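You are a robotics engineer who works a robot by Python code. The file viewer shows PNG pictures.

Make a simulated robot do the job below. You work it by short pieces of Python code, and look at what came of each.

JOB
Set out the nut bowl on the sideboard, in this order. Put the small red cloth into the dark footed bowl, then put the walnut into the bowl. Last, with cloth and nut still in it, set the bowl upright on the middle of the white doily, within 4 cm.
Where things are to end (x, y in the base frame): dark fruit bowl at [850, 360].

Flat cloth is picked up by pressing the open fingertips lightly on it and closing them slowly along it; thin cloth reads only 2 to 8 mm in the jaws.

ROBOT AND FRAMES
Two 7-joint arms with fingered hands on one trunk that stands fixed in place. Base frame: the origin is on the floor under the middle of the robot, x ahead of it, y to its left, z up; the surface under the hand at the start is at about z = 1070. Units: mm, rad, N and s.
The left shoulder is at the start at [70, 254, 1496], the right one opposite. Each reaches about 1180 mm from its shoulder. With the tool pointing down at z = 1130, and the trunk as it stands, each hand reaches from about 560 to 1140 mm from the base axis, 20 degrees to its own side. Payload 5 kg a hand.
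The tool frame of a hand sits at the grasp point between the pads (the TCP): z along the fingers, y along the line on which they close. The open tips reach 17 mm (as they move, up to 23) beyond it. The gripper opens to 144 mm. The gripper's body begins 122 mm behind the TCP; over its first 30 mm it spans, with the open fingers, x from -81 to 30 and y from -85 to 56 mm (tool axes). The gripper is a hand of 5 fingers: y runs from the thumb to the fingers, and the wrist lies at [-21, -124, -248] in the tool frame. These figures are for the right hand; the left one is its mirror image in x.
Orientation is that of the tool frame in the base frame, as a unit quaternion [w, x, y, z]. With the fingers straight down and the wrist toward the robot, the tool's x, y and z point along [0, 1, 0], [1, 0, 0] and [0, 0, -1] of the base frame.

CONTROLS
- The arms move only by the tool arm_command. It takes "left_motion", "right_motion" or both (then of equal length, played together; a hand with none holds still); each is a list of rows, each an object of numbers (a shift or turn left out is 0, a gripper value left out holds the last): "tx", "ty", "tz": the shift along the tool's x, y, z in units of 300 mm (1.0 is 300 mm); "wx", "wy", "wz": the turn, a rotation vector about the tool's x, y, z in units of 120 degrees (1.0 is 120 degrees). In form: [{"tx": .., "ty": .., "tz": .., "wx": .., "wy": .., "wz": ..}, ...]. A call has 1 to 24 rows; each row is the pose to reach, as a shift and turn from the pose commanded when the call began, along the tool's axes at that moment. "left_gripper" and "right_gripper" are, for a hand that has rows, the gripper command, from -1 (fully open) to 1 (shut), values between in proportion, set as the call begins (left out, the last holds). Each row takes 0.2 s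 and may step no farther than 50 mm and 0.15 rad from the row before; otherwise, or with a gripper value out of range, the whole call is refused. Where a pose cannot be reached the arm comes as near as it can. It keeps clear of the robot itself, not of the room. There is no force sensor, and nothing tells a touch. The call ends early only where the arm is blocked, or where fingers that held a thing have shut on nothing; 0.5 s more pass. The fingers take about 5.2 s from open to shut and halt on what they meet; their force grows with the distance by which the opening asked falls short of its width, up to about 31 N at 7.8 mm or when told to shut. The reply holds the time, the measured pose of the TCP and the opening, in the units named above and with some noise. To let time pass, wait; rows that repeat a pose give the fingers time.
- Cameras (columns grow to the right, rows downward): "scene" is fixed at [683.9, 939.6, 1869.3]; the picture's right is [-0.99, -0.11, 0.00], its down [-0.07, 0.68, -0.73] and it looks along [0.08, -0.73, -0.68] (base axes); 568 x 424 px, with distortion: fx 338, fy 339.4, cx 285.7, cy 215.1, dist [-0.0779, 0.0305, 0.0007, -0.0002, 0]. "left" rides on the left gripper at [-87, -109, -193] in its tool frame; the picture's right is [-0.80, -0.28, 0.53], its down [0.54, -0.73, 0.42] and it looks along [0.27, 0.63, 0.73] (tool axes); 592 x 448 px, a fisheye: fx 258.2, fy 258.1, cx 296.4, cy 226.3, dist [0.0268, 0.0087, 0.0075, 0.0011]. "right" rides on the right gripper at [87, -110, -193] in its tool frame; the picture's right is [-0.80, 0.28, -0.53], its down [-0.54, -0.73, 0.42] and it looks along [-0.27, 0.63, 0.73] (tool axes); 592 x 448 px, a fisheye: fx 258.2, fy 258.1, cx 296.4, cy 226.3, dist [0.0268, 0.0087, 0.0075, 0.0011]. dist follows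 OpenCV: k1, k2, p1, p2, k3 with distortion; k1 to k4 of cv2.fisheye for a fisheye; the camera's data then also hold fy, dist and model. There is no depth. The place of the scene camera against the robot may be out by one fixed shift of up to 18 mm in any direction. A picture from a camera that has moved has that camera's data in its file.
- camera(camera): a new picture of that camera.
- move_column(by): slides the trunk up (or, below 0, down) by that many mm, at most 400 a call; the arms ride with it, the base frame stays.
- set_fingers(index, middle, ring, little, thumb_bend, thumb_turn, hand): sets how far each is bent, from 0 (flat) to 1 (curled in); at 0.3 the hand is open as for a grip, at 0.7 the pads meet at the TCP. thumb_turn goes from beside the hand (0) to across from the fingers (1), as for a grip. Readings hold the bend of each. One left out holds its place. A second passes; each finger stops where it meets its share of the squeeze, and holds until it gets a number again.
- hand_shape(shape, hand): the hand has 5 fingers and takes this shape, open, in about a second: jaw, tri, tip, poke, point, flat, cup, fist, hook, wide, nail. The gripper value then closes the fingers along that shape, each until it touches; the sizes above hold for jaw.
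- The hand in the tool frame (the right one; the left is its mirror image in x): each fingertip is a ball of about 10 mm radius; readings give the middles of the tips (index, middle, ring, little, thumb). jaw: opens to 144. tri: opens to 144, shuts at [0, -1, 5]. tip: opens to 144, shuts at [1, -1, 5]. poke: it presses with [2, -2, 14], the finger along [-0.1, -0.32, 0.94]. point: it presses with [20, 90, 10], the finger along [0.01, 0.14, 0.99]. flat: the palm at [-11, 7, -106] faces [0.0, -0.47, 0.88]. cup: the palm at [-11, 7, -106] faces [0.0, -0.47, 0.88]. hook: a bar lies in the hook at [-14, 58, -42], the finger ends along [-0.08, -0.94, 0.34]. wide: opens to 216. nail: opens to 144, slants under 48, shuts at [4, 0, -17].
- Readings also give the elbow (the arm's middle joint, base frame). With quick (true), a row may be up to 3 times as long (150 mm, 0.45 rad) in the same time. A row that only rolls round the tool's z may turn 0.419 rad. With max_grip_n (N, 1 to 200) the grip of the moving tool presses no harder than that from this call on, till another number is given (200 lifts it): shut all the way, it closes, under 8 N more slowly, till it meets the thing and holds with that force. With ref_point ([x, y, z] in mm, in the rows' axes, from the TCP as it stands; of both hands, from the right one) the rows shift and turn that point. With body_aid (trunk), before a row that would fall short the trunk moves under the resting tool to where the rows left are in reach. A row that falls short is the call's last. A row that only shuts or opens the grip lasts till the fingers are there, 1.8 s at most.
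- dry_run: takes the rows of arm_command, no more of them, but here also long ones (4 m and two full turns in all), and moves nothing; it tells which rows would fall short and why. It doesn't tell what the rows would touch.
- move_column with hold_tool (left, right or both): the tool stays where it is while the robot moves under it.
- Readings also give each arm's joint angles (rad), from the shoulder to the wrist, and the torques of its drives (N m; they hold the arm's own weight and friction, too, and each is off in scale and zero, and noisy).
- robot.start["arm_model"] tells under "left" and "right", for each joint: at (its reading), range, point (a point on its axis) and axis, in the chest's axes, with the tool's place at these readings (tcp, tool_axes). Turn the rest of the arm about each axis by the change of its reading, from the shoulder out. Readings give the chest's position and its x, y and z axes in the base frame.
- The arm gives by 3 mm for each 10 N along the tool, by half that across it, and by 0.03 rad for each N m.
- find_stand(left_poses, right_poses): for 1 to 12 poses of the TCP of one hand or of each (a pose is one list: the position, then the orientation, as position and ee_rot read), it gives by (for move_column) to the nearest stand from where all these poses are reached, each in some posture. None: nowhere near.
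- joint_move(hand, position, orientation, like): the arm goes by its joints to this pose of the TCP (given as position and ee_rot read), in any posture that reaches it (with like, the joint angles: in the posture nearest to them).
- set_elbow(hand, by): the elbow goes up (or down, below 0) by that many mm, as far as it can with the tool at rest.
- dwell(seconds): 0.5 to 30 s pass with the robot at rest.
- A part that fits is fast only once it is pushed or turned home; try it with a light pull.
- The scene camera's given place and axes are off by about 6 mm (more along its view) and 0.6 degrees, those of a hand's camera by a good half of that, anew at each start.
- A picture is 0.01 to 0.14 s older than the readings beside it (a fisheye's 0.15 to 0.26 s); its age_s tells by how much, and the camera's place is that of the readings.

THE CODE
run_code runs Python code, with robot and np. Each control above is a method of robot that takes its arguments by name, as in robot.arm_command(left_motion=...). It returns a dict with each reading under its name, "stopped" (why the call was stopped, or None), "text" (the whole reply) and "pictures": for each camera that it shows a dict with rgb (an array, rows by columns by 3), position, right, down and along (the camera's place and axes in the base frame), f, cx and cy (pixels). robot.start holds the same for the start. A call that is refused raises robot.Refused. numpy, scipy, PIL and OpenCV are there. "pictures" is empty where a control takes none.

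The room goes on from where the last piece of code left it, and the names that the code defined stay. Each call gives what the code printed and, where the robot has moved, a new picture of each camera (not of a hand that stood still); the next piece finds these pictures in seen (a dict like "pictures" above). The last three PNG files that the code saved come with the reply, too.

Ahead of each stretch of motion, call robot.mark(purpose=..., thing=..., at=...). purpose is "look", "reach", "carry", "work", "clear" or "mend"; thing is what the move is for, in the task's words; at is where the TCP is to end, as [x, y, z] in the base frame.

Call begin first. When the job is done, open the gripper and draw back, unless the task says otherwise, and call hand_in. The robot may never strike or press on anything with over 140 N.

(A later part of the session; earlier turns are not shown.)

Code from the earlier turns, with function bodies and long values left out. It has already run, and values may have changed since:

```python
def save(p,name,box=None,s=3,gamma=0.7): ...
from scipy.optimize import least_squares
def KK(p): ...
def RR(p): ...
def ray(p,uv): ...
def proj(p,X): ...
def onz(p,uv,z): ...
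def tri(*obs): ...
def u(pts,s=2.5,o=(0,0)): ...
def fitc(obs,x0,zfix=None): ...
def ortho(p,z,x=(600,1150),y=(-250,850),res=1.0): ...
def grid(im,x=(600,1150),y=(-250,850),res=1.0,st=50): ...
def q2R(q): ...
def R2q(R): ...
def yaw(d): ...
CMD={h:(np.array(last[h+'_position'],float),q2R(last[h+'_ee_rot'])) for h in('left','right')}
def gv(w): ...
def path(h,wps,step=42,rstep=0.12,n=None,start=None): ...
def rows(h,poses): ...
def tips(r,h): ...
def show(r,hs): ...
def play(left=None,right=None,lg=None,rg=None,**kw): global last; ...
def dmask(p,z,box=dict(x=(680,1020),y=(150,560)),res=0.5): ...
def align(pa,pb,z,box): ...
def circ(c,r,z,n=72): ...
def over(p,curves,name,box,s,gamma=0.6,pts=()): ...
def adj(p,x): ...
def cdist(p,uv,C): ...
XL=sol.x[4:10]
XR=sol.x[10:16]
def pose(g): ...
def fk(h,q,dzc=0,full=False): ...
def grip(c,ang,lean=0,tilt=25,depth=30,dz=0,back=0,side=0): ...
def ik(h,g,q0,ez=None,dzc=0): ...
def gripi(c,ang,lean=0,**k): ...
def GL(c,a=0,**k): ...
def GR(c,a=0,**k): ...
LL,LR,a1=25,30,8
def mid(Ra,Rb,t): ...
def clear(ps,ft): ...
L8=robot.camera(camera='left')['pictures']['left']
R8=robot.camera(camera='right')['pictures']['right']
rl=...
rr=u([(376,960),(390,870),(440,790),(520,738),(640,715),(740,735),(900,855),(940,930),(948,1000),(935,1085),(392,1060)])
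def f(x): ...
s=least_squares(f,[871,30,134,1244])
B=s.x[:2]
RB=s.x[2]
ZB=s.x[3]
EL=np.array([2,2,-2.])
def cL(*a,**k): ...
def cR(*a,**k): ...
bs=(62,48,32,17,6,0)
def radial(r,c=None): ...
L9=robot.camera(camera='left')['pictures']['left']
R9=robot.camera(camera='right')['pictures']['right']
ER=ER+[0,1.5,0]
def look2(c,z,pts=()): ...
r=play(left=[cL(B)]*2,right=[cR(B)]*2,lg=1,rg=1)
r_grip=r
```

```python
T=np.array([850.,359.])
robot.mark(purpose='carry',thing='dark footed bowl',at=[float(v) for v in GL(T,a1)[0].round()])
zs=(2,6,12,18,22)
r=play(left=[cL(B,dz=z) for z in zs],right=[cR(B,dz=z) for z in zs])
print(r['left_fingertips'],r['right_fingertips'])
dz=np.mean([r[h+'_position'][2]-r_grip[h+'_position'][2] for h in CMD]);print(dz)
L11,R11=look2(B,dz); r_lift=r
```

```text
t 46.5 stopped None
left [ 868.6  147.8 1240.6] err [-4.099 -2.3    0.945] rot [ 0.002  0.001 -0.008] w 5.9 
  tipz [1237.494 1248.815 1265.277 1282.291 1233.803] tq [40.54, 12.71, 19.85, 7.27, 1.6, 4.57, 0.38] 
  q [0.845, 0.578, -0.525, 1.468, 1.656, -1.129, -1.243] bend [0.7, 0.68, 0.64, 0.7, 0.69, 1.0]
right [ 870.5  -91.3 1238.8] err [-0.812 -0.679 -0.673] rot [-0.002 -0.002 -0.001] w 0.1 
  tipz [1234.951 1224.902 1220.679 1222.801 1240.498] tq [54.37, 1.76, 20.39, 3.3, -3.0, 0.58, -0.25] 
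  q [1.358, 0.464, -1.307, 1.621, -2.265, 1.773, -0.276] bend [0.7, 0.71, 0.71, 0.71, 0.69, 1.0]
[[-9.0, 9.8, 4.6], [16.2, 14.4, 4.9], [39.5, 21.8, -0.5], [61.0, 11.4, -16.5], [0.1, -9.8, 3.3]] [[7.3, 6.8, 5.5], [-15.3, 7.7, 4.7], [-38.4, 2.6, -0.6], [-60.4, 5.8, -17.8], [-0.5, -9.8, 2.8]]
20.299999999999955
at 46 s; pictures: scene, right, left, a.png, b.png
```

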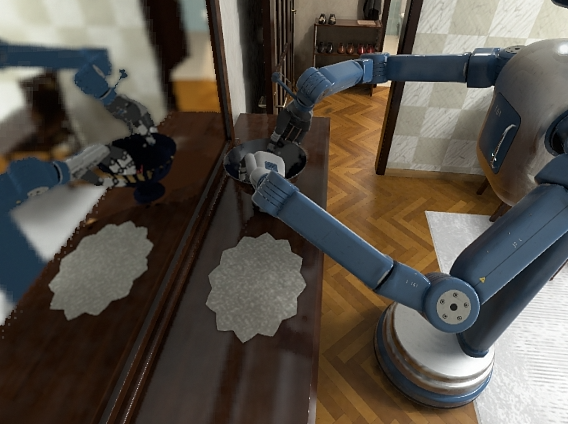

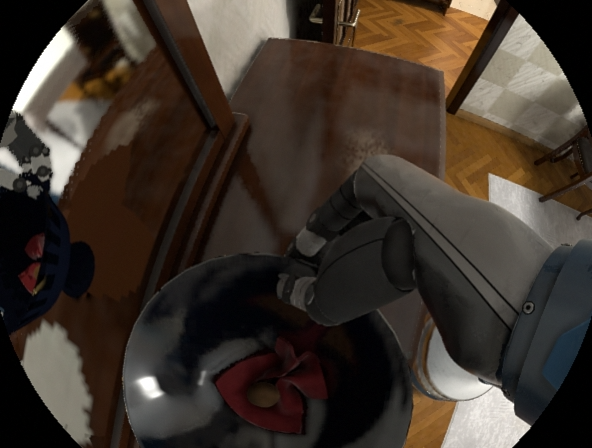

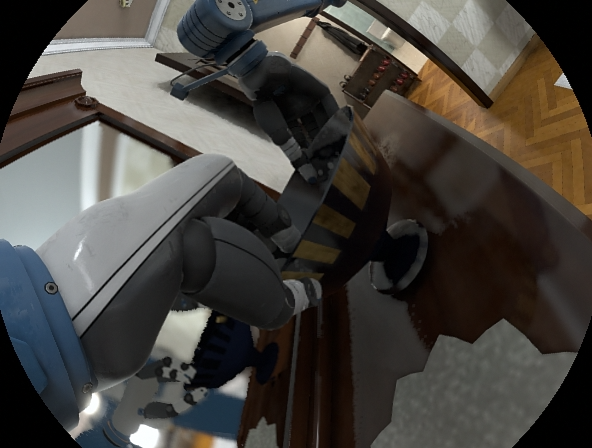

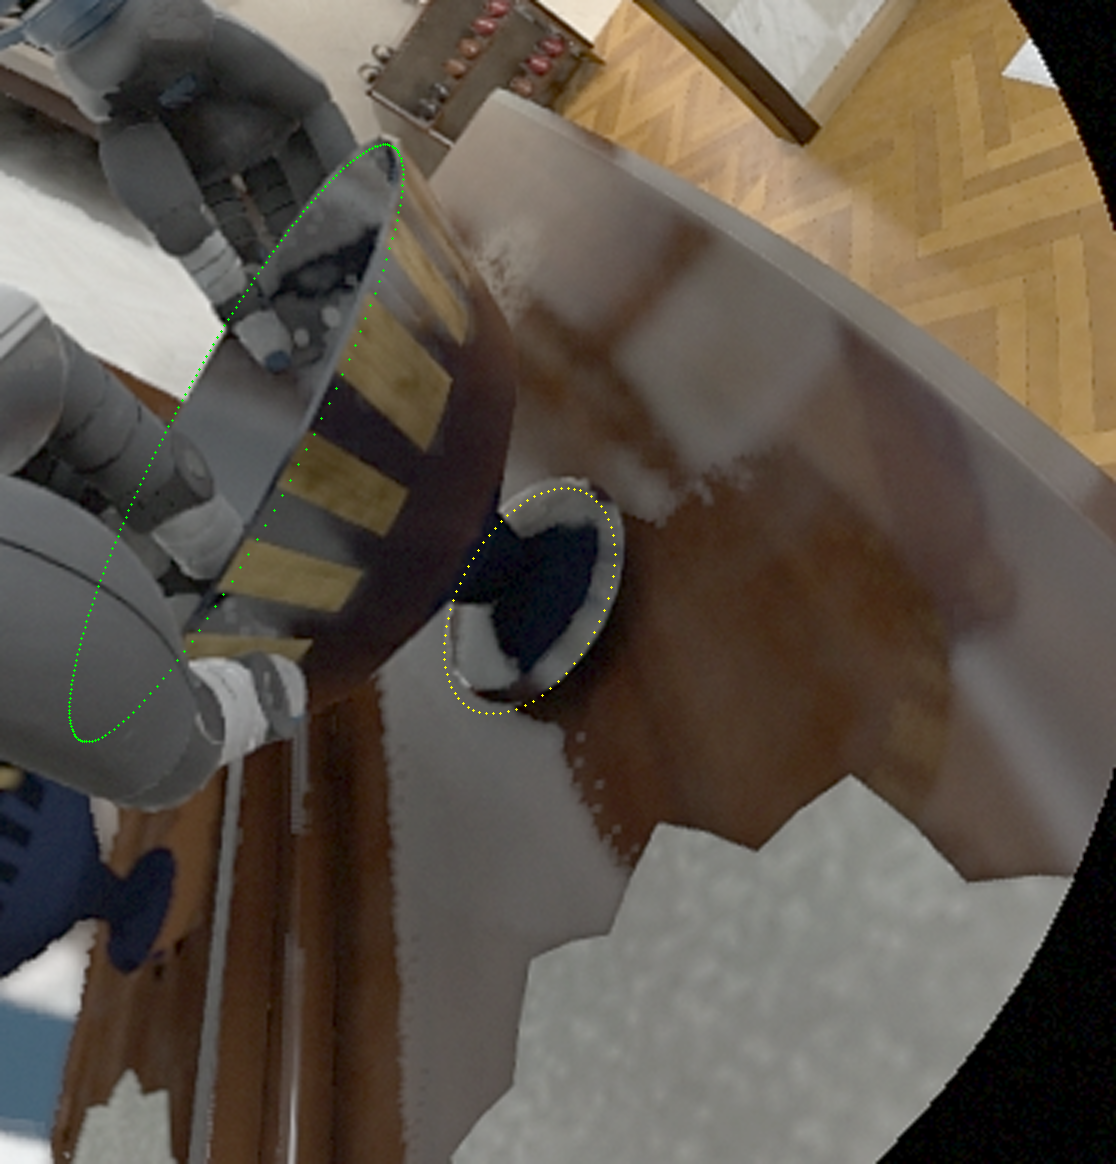

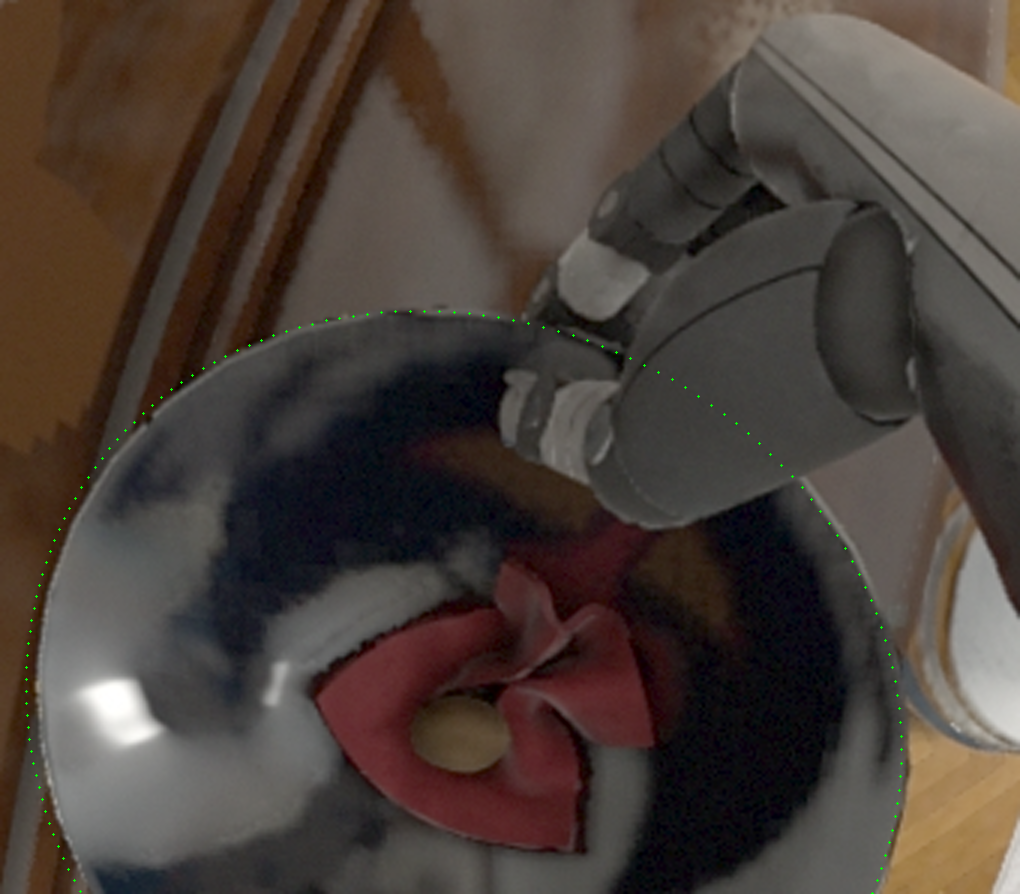

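```python
T=np.array([852.,359.])
n=18; ts=np.arange(1,n+1)/n; ss=(1-np.cos(np.pi*ts))/2
zz=22+16*np.sin(np.pi*ts)-6*ts
pl=[cL(B+(T-B)*s,a1*s,dz=z) for s,z in zip(ss,zz)];pr=[cR(B+(T-B)*s,a1*s,dz=z+2*s) for s,z in zip(ss,zz)]
d=robot.dry_run(left_motion=rows('left',pl),right_motion=rows('right',pr))['text'];print(d)
assert 'every row' in d
r=play(left=pl,right=pr)
print(r['left_fingertips'],r['right_fingertips'])
dzs=[r[h+'_position'][2]-r_grip[h+'_position'][2] for h in CMD];print(dzs)
L12,R12=look2(T-[2,0],np.mean(dzs),pts=[(850,360,1073)]); r_over=r
```

```text
every row is in reach
left fingertips at the last pose, as now bent (base frame): [[829.0, 465.0, 1232.0], [851.0, 468.0, 1244.0], [870.0, 470.0, 1260.0], [879.0, 492.0, 1278.0], [833.0, 487.0, 1229.0]]
right fingertips at the last pose, as now bent (base frame): [[875.0, 235.0, 1233.0], [856.0, 236.0, 1223.0], [832.0, 241.0, 1218.0], [805.0, 233.0, 1220.0], [866.0, 250.0, 1239.0]]
t 50.5 stopped None
left [ 832.2  478.6 1235. ] err [-2.985 -1.09   1.345] rot [-0.001 -0.002 -0.013] w 6.1 
  tipz [1231.448 1242.798 1258.361 1276.803 1227.122] tq [35.74, 31.51, 19.44, 6.69, 2.35, 3.37, 0.42] 
  q [0.717, 0.89, -0.274, 1.255, 1.93, -1.33, -1.552] bend [0.7, 0.68, 0.64, 0.7, 0.68, 1.0]
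right [ 867.1  242.2 1236.4] err [-0.135  0.948  0.927] rot [-0.     0.003 -0.001] w 0.1 
  tipz [1232.485 1222.575 1218.486 1220.756 1238.118] tq [55.45, 2.43, 16.69, 1.34, -2.88, 0.61, 0.08] 
  q [1.515, -0.152, -1.524, 1.07, -2.142, 1.621, -0.234] bend [0.7, 0.71, 0.71, 0.71, 0.69, 1.0]
[[-8.8, 8.7, 4.7], [14.8, 13.7, 4.5], [38.2, 20.5, 0.0], [61.0, 11.4, -16.5], [-1.0, -11.3, 3.3]] [[7.3, 6.8, 5.5], [-16.3, 6.6, 4.7], [-38.4, 2.6, -0.6], [-60.4, 5.8, -17.8], [-0.5, -9.8, 2.8]]
[15.900000000000091, 16.700000000000045]
at 50 s; pictures: scene, right, left, a.png, b.png
```

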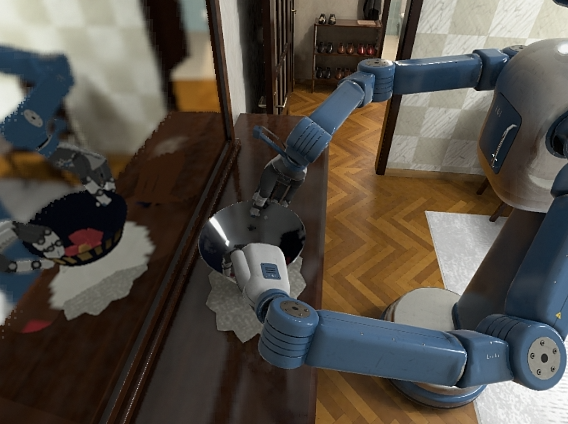

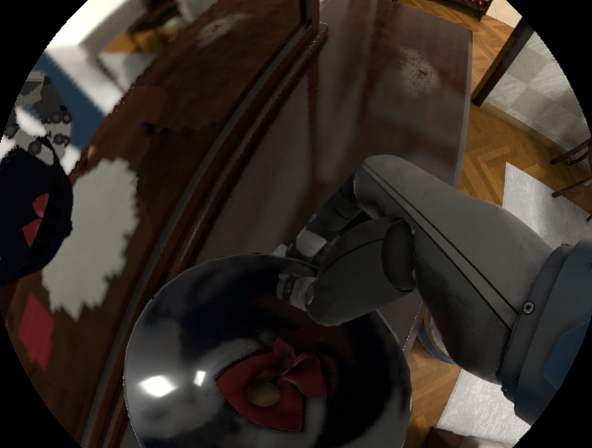

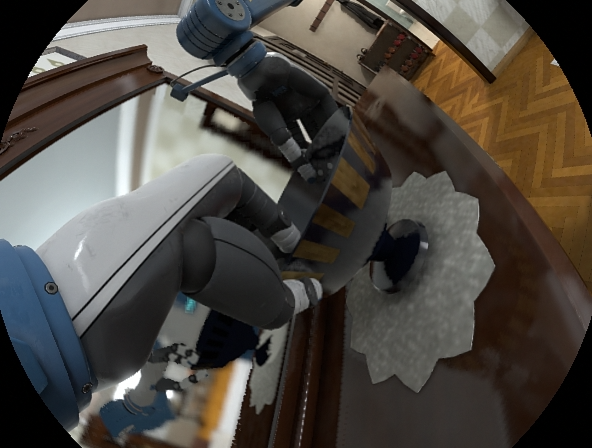

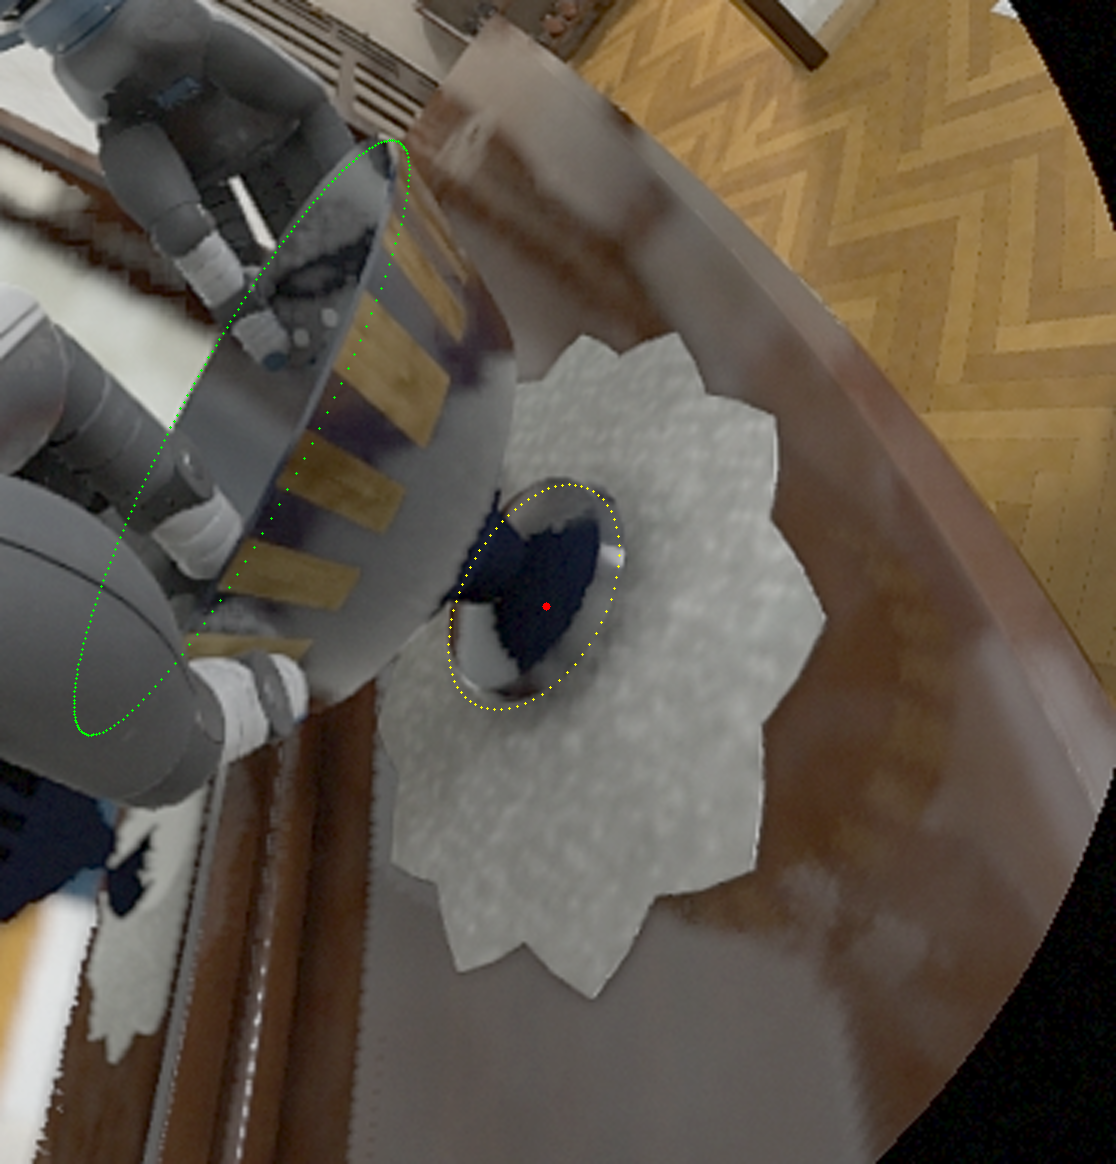

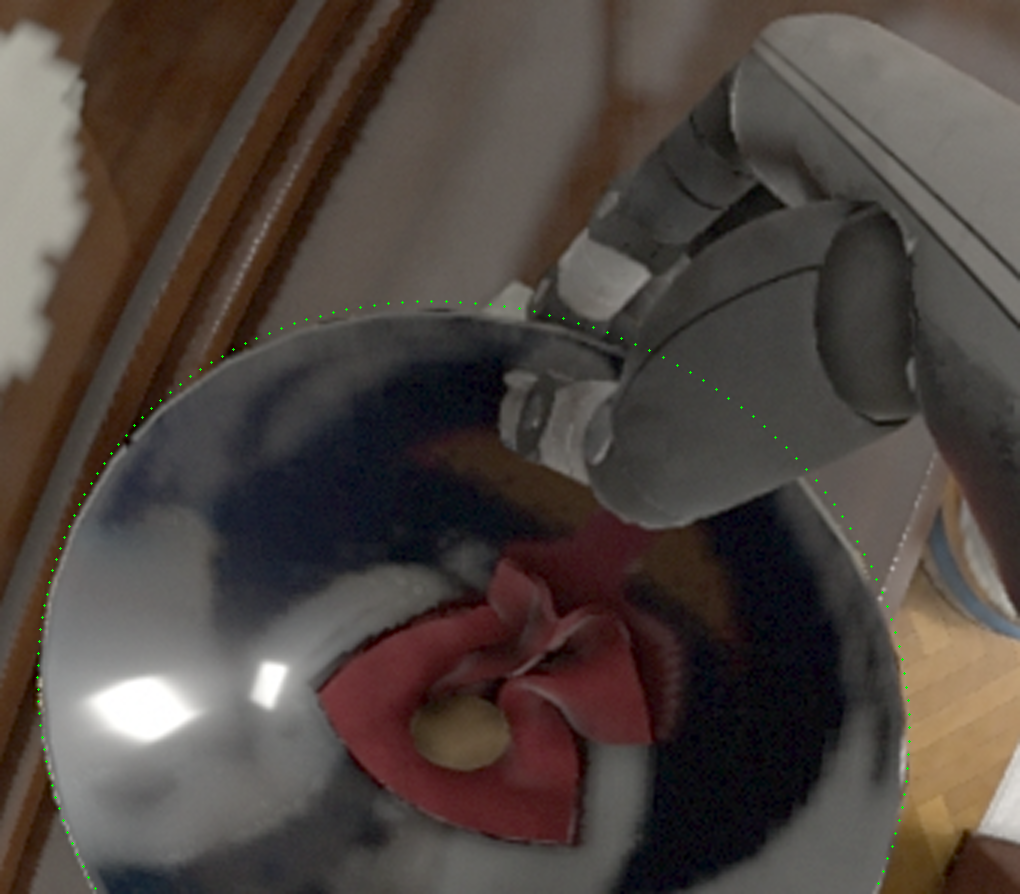

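```python
T=np.array([854.,359.])
zs=(12,8,5,2,0)
r=play(left=[cL(T,a1,dz=z) for z in zs],right=[cR(T,a1,dz=z+1) for z in zs])
print(r['left_fingertips'],r['right_fingertips'])
dzs=[r[h+'_position'][2]-r_grip[h+'_position'][2] for h in CMD];print(dzs)
L13,R13=look2(T-[2,0],np.mean(dzs),pts=[(850,360,1073)]); r_down=r
```

```text
t 52.0 stopped None
left [ 834.5  478.3 1221.8] err [-2.685 -1.39   4.145] rot [ 0.002 -0.006 -0.014] w 6.4 
  tipz [1218.197 1229.638 1245.283 1263.825 1214.303] tq [33.12, 28.89, 16.98, 5.57, 1.88, 2.77, 0.48] 
  q [0.703, 0.88, -0.271, 1.241, 1.925, -1.325, -1.578] bend [0.7, 0.68, 0.64, 0.7, 0.68, 1.0]
right [ 867.1  241.8 1221.9] err [-2.135  0.548  3.427] rot [-0.001  0.001  0.002] w 0.1 
  tipz [1218.016 1208.045 1203.89  1206.093 1223.607] tq [50.34, -0.01, 15.56, 0.45, -2.1, 0.54, -0.08] 
  q [1.499, -0.154, -1.538, 1.059, -2.152, 1.6, -0.23] bend [0.7, 0.71, 0.71, 0.71, 0.69, 1.0]
[[-8.8, 8.7, 4.7], [14.8, 13.7, 4.5], [38.2, 20.5, 0.0], [61.0, 11.4, -16.5], [-0.3, -10.9, 3.4]] [[7.3, 6.8, 5.5], [-16.3, 6.6, 4.7], [-38.4, 2.6, -0.6], [-60.4, 5.8, -17.8], [-0.5, -9.8, 2.8]]
[2.7000000000000455, 2.2000000000000455]
at 52 s; pictures: scene, right, left, a.png, b.png
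```

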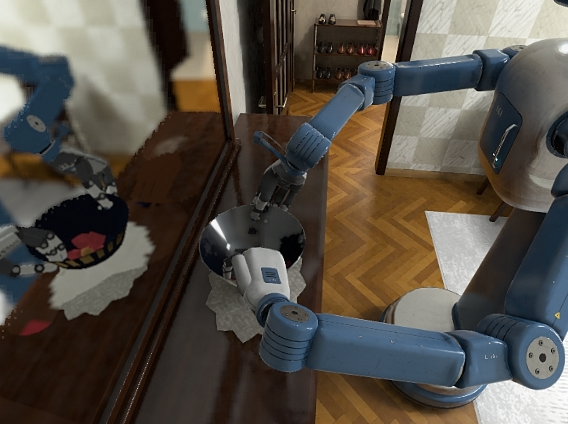

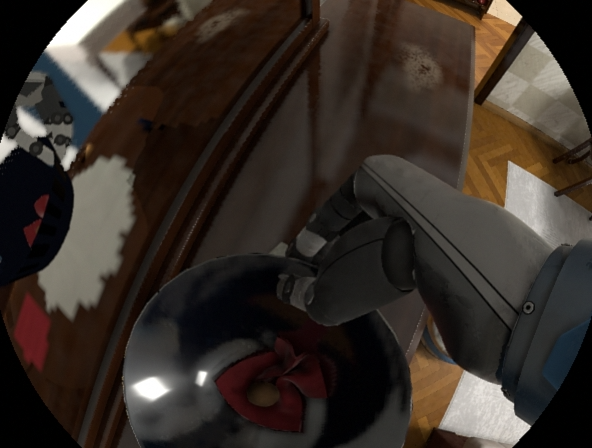

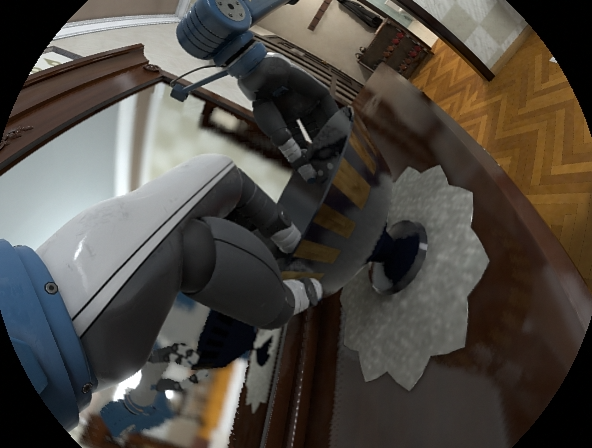

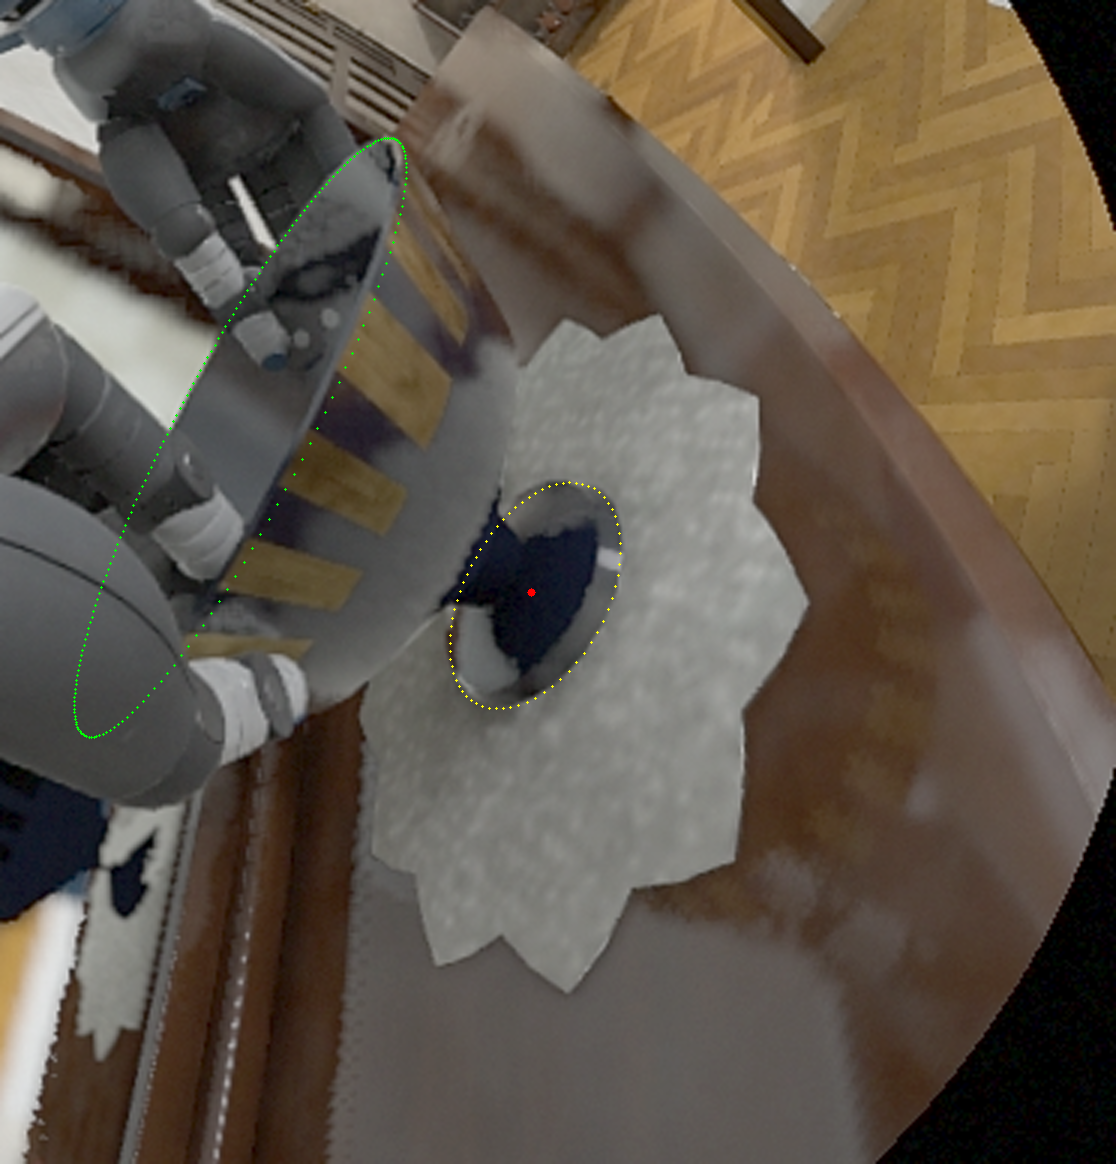

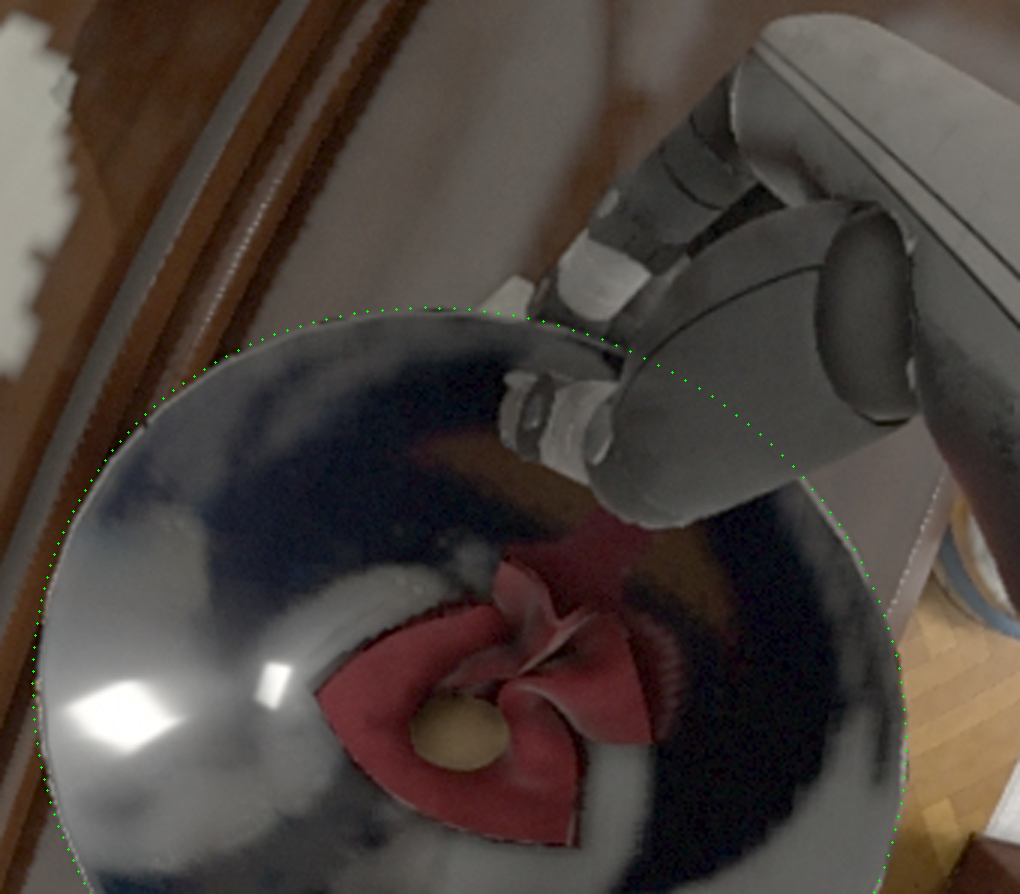

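```python
endL=(np.array([760,590,1370.]),cL(T,a1)[1]); endR=(np.array([820,70,1380.]),cR(T,a1)[1])
robot.mark(purpose='clear',thing='dark footed bowl',at=[760,590,1370])
r=play(left=[cL(T,a1,dz=1)]*7,right=[cR(T,a1,dz=2)]*7,lg=gv(56),rg=gv(56))
radial(r,T-[2,0])
assert r['left_gripper_width']>32 and r['right_gripper_width']>32
pl=path('left',[cL(T,a1,back=50),cL(T,a1,back=100),endL],n=10);pr=path('right',[cR(T,a1,back=50),cR(T,a1,back=100),endR],n=10)
B0=B.copy();B=T-[2,0]
c=clear(pl,np.array(r['left_fingertips'])),clear(pr,np.array(r['right_fingertips']))
d=robot.dry_run(left_motion=rows('left',pl),right_motion=rows('right',pr))['text'];print(c,d)
assert 'every row' in d and min(c)>19
r=play(left=pl,right=pr,lg=gv(100),rg=gv(100))
```

```text
t 54.4 stopped None
left [ 834.2  478.3 1220.7] err [-2.985 -1.39   2.045] rot [-0.001 -0.002 -0.002] w 57.7 
  tipz [1229.529 1238.376 1252.253 1275.998 1200.39 ] tq [31.74, 27.8, 15.64, 7.06, 2.0, 2.09, 0.44] 
  q [0.698, 0.881, -0.269, 1.248, 1.922, -1.312, -1.566] bend [0.54, 0.55, 0.54, 0.55, 0.54, 1.0]
right [ 867.8  241.1 1220. ] err [-1.435 -0.152  0.527] rot [-0.001  0.001  0.   ] w 53.6 
  tipz [1202.533 1191.488 1185.945 1188.319 1233.283] tq [50.92, -1.26, 16.05, 3.52, -1.86, -0.07, -0.26] 
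  q [1.499, -0.154, -1.539, 1.058, -2.152, 1.599, -0.232] bend [0.54, 0.54, 0.54, 0.54, 0.55, 1.0]
left off wall [-37.456 -36.744 -33.261 -31.926  39.468] depth [ 34.04   23.947   7.011 -19.812  30.321]
right off wall [ 36.609  37.169  41.563  52.723 -40.526] depth [29.29  41.215 45.283 37.46  31.33 ]
(np.float64(31.04279157967769), np.float64(37.07892990125278)) every row is in reach
left fingertips at the last pose, as now bent (base frame): [[757.0, 550.0, 1380.0], [779.0, 557.0, 1390.0], [797.0, 565.0, 1403.0], [808.0, 575.0, 1427.0], [755.0, 623.0, 1352.0]]
right fingertips at the last pose, as now bent (base frame): [[833.0, 37.0, 1365.0], [812.0, 39.0, 1354.0], [789.0, 37.0, 1347.0], [763.0, 29.0, 1350.0], [816.0, 105.0, 1395.0]]
t 56.9 stopped None
left [ 758.  588. 1371.] err [-2. -2.  1.] rot [-0.002 -0.001  0.001] w 98.6 
  tipz [1388.05  1399.091 1411.438 1436.769 1342.29 ] tq [28.41, 31.17, 15.89, 4.24, 1.96, 2.26, 0.44] 
  q [0.782, 1.084, -0.178, 1.244, 2.054, -1.515, -1.473] bend [0.42, 0.42, 0.42, 0.42, 0.43, 0.99]
right [ 817.3   69.4 1382.8] err [-2.7 -0.6  2.8] rot [ 0.004 -0.001  0.001] w 99.1 
  tipz [1355.708 1345.466 1338.98  1344.642 1405.418] tq [47.38, 1.38, 18.89, 0.13, -1.77, 0.26, -0.27] 
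  q [1.705, 0.251, -1.468, 1.573, -1.941, 1.775, -0.182] bend [0.42, 0.42, 0.42, 0.44, 0.43, 0.99]
at 57 s; pictures: scene, right, left
```

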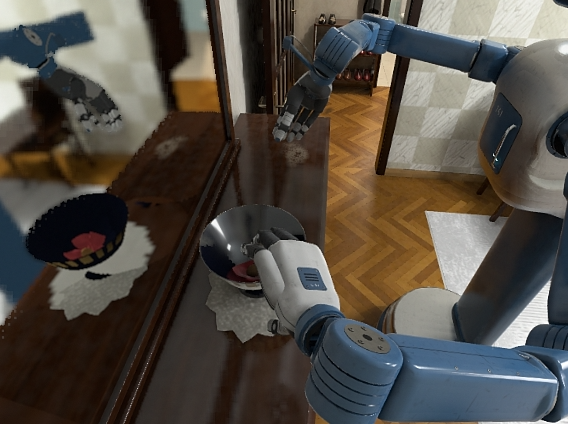

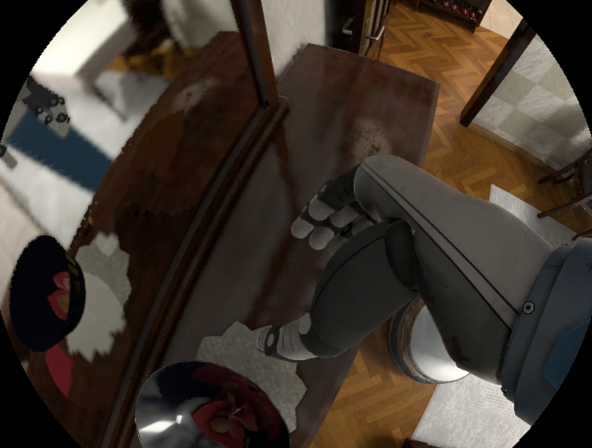

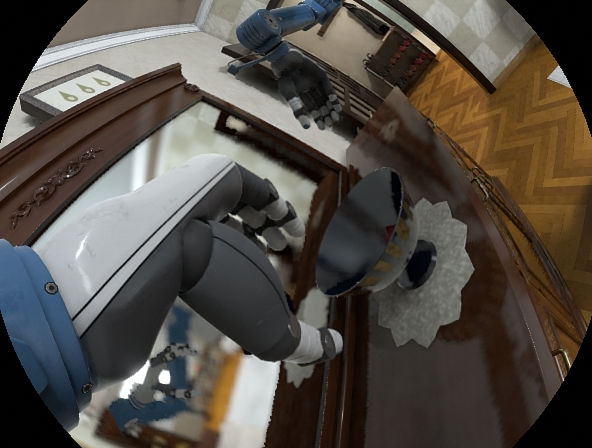

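```python
l=robot.camera(camera='left')['pictures']['left'];rr=robot.camera(camera='right')['pictures']['right']
c=[850,360]
over(adj(l,XL),[circ(c,RB,ZB+2,120),circ(c,59.5,1073)],'a.png',(300,150,500,360),5,pts=[(850,360+193,1073),(850-144,360,1073)])
over(adj(rr,XR),[circ(c,RB,ZB+2,120)],'b.png',(120,300,330,448),5)
```

```text
at 57 s; pictures: a.png, b.png
```

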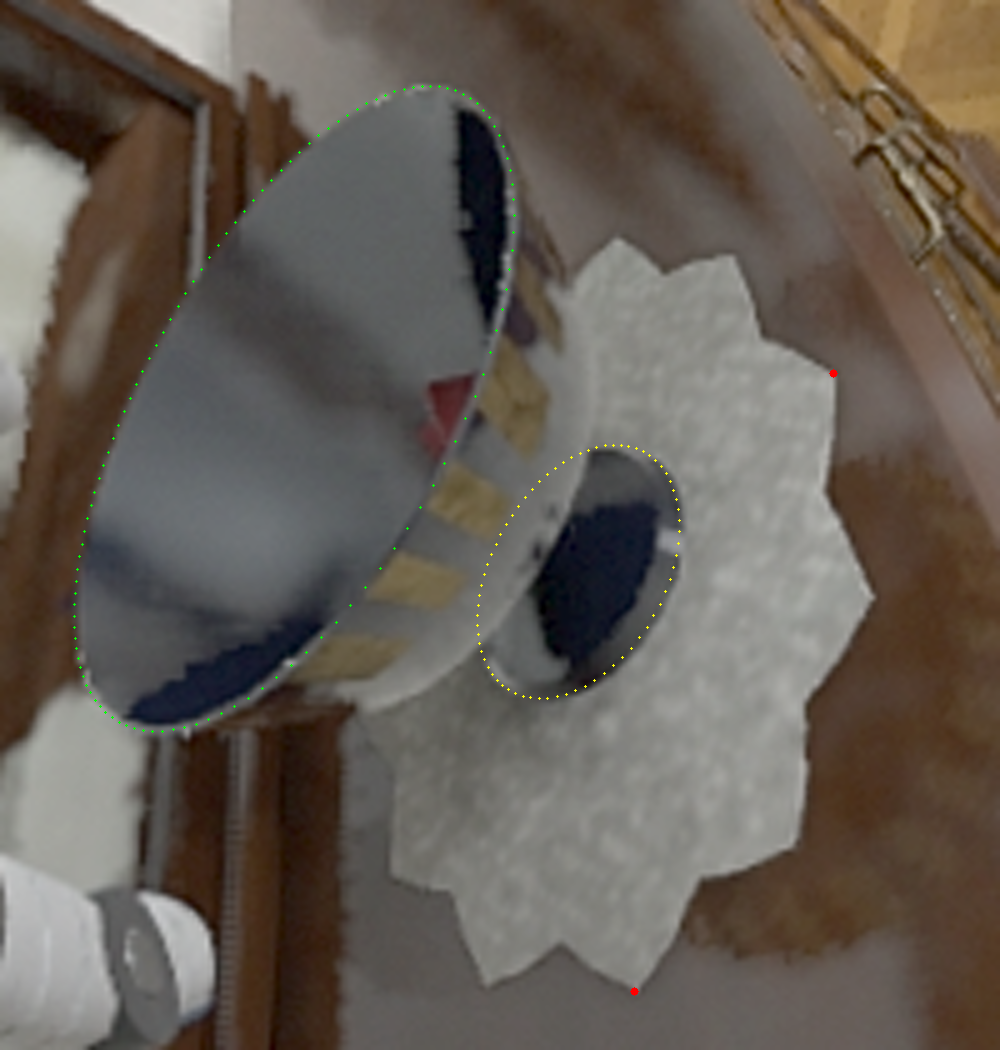

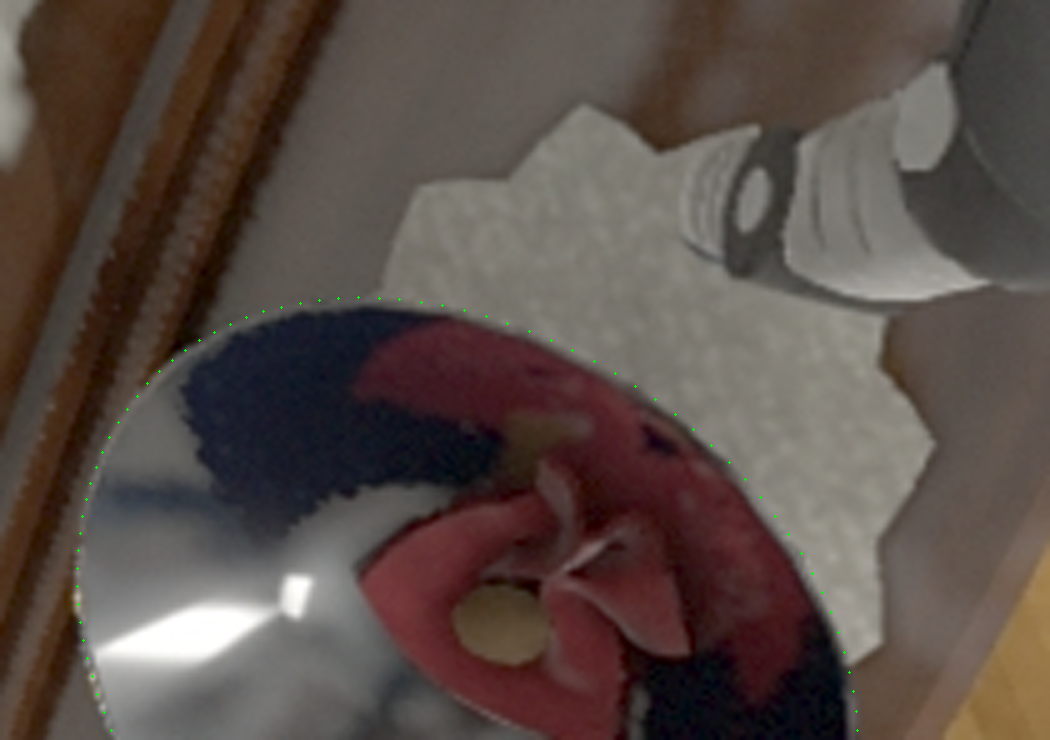

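Request:
hand_in()

```text
Handed in.
```

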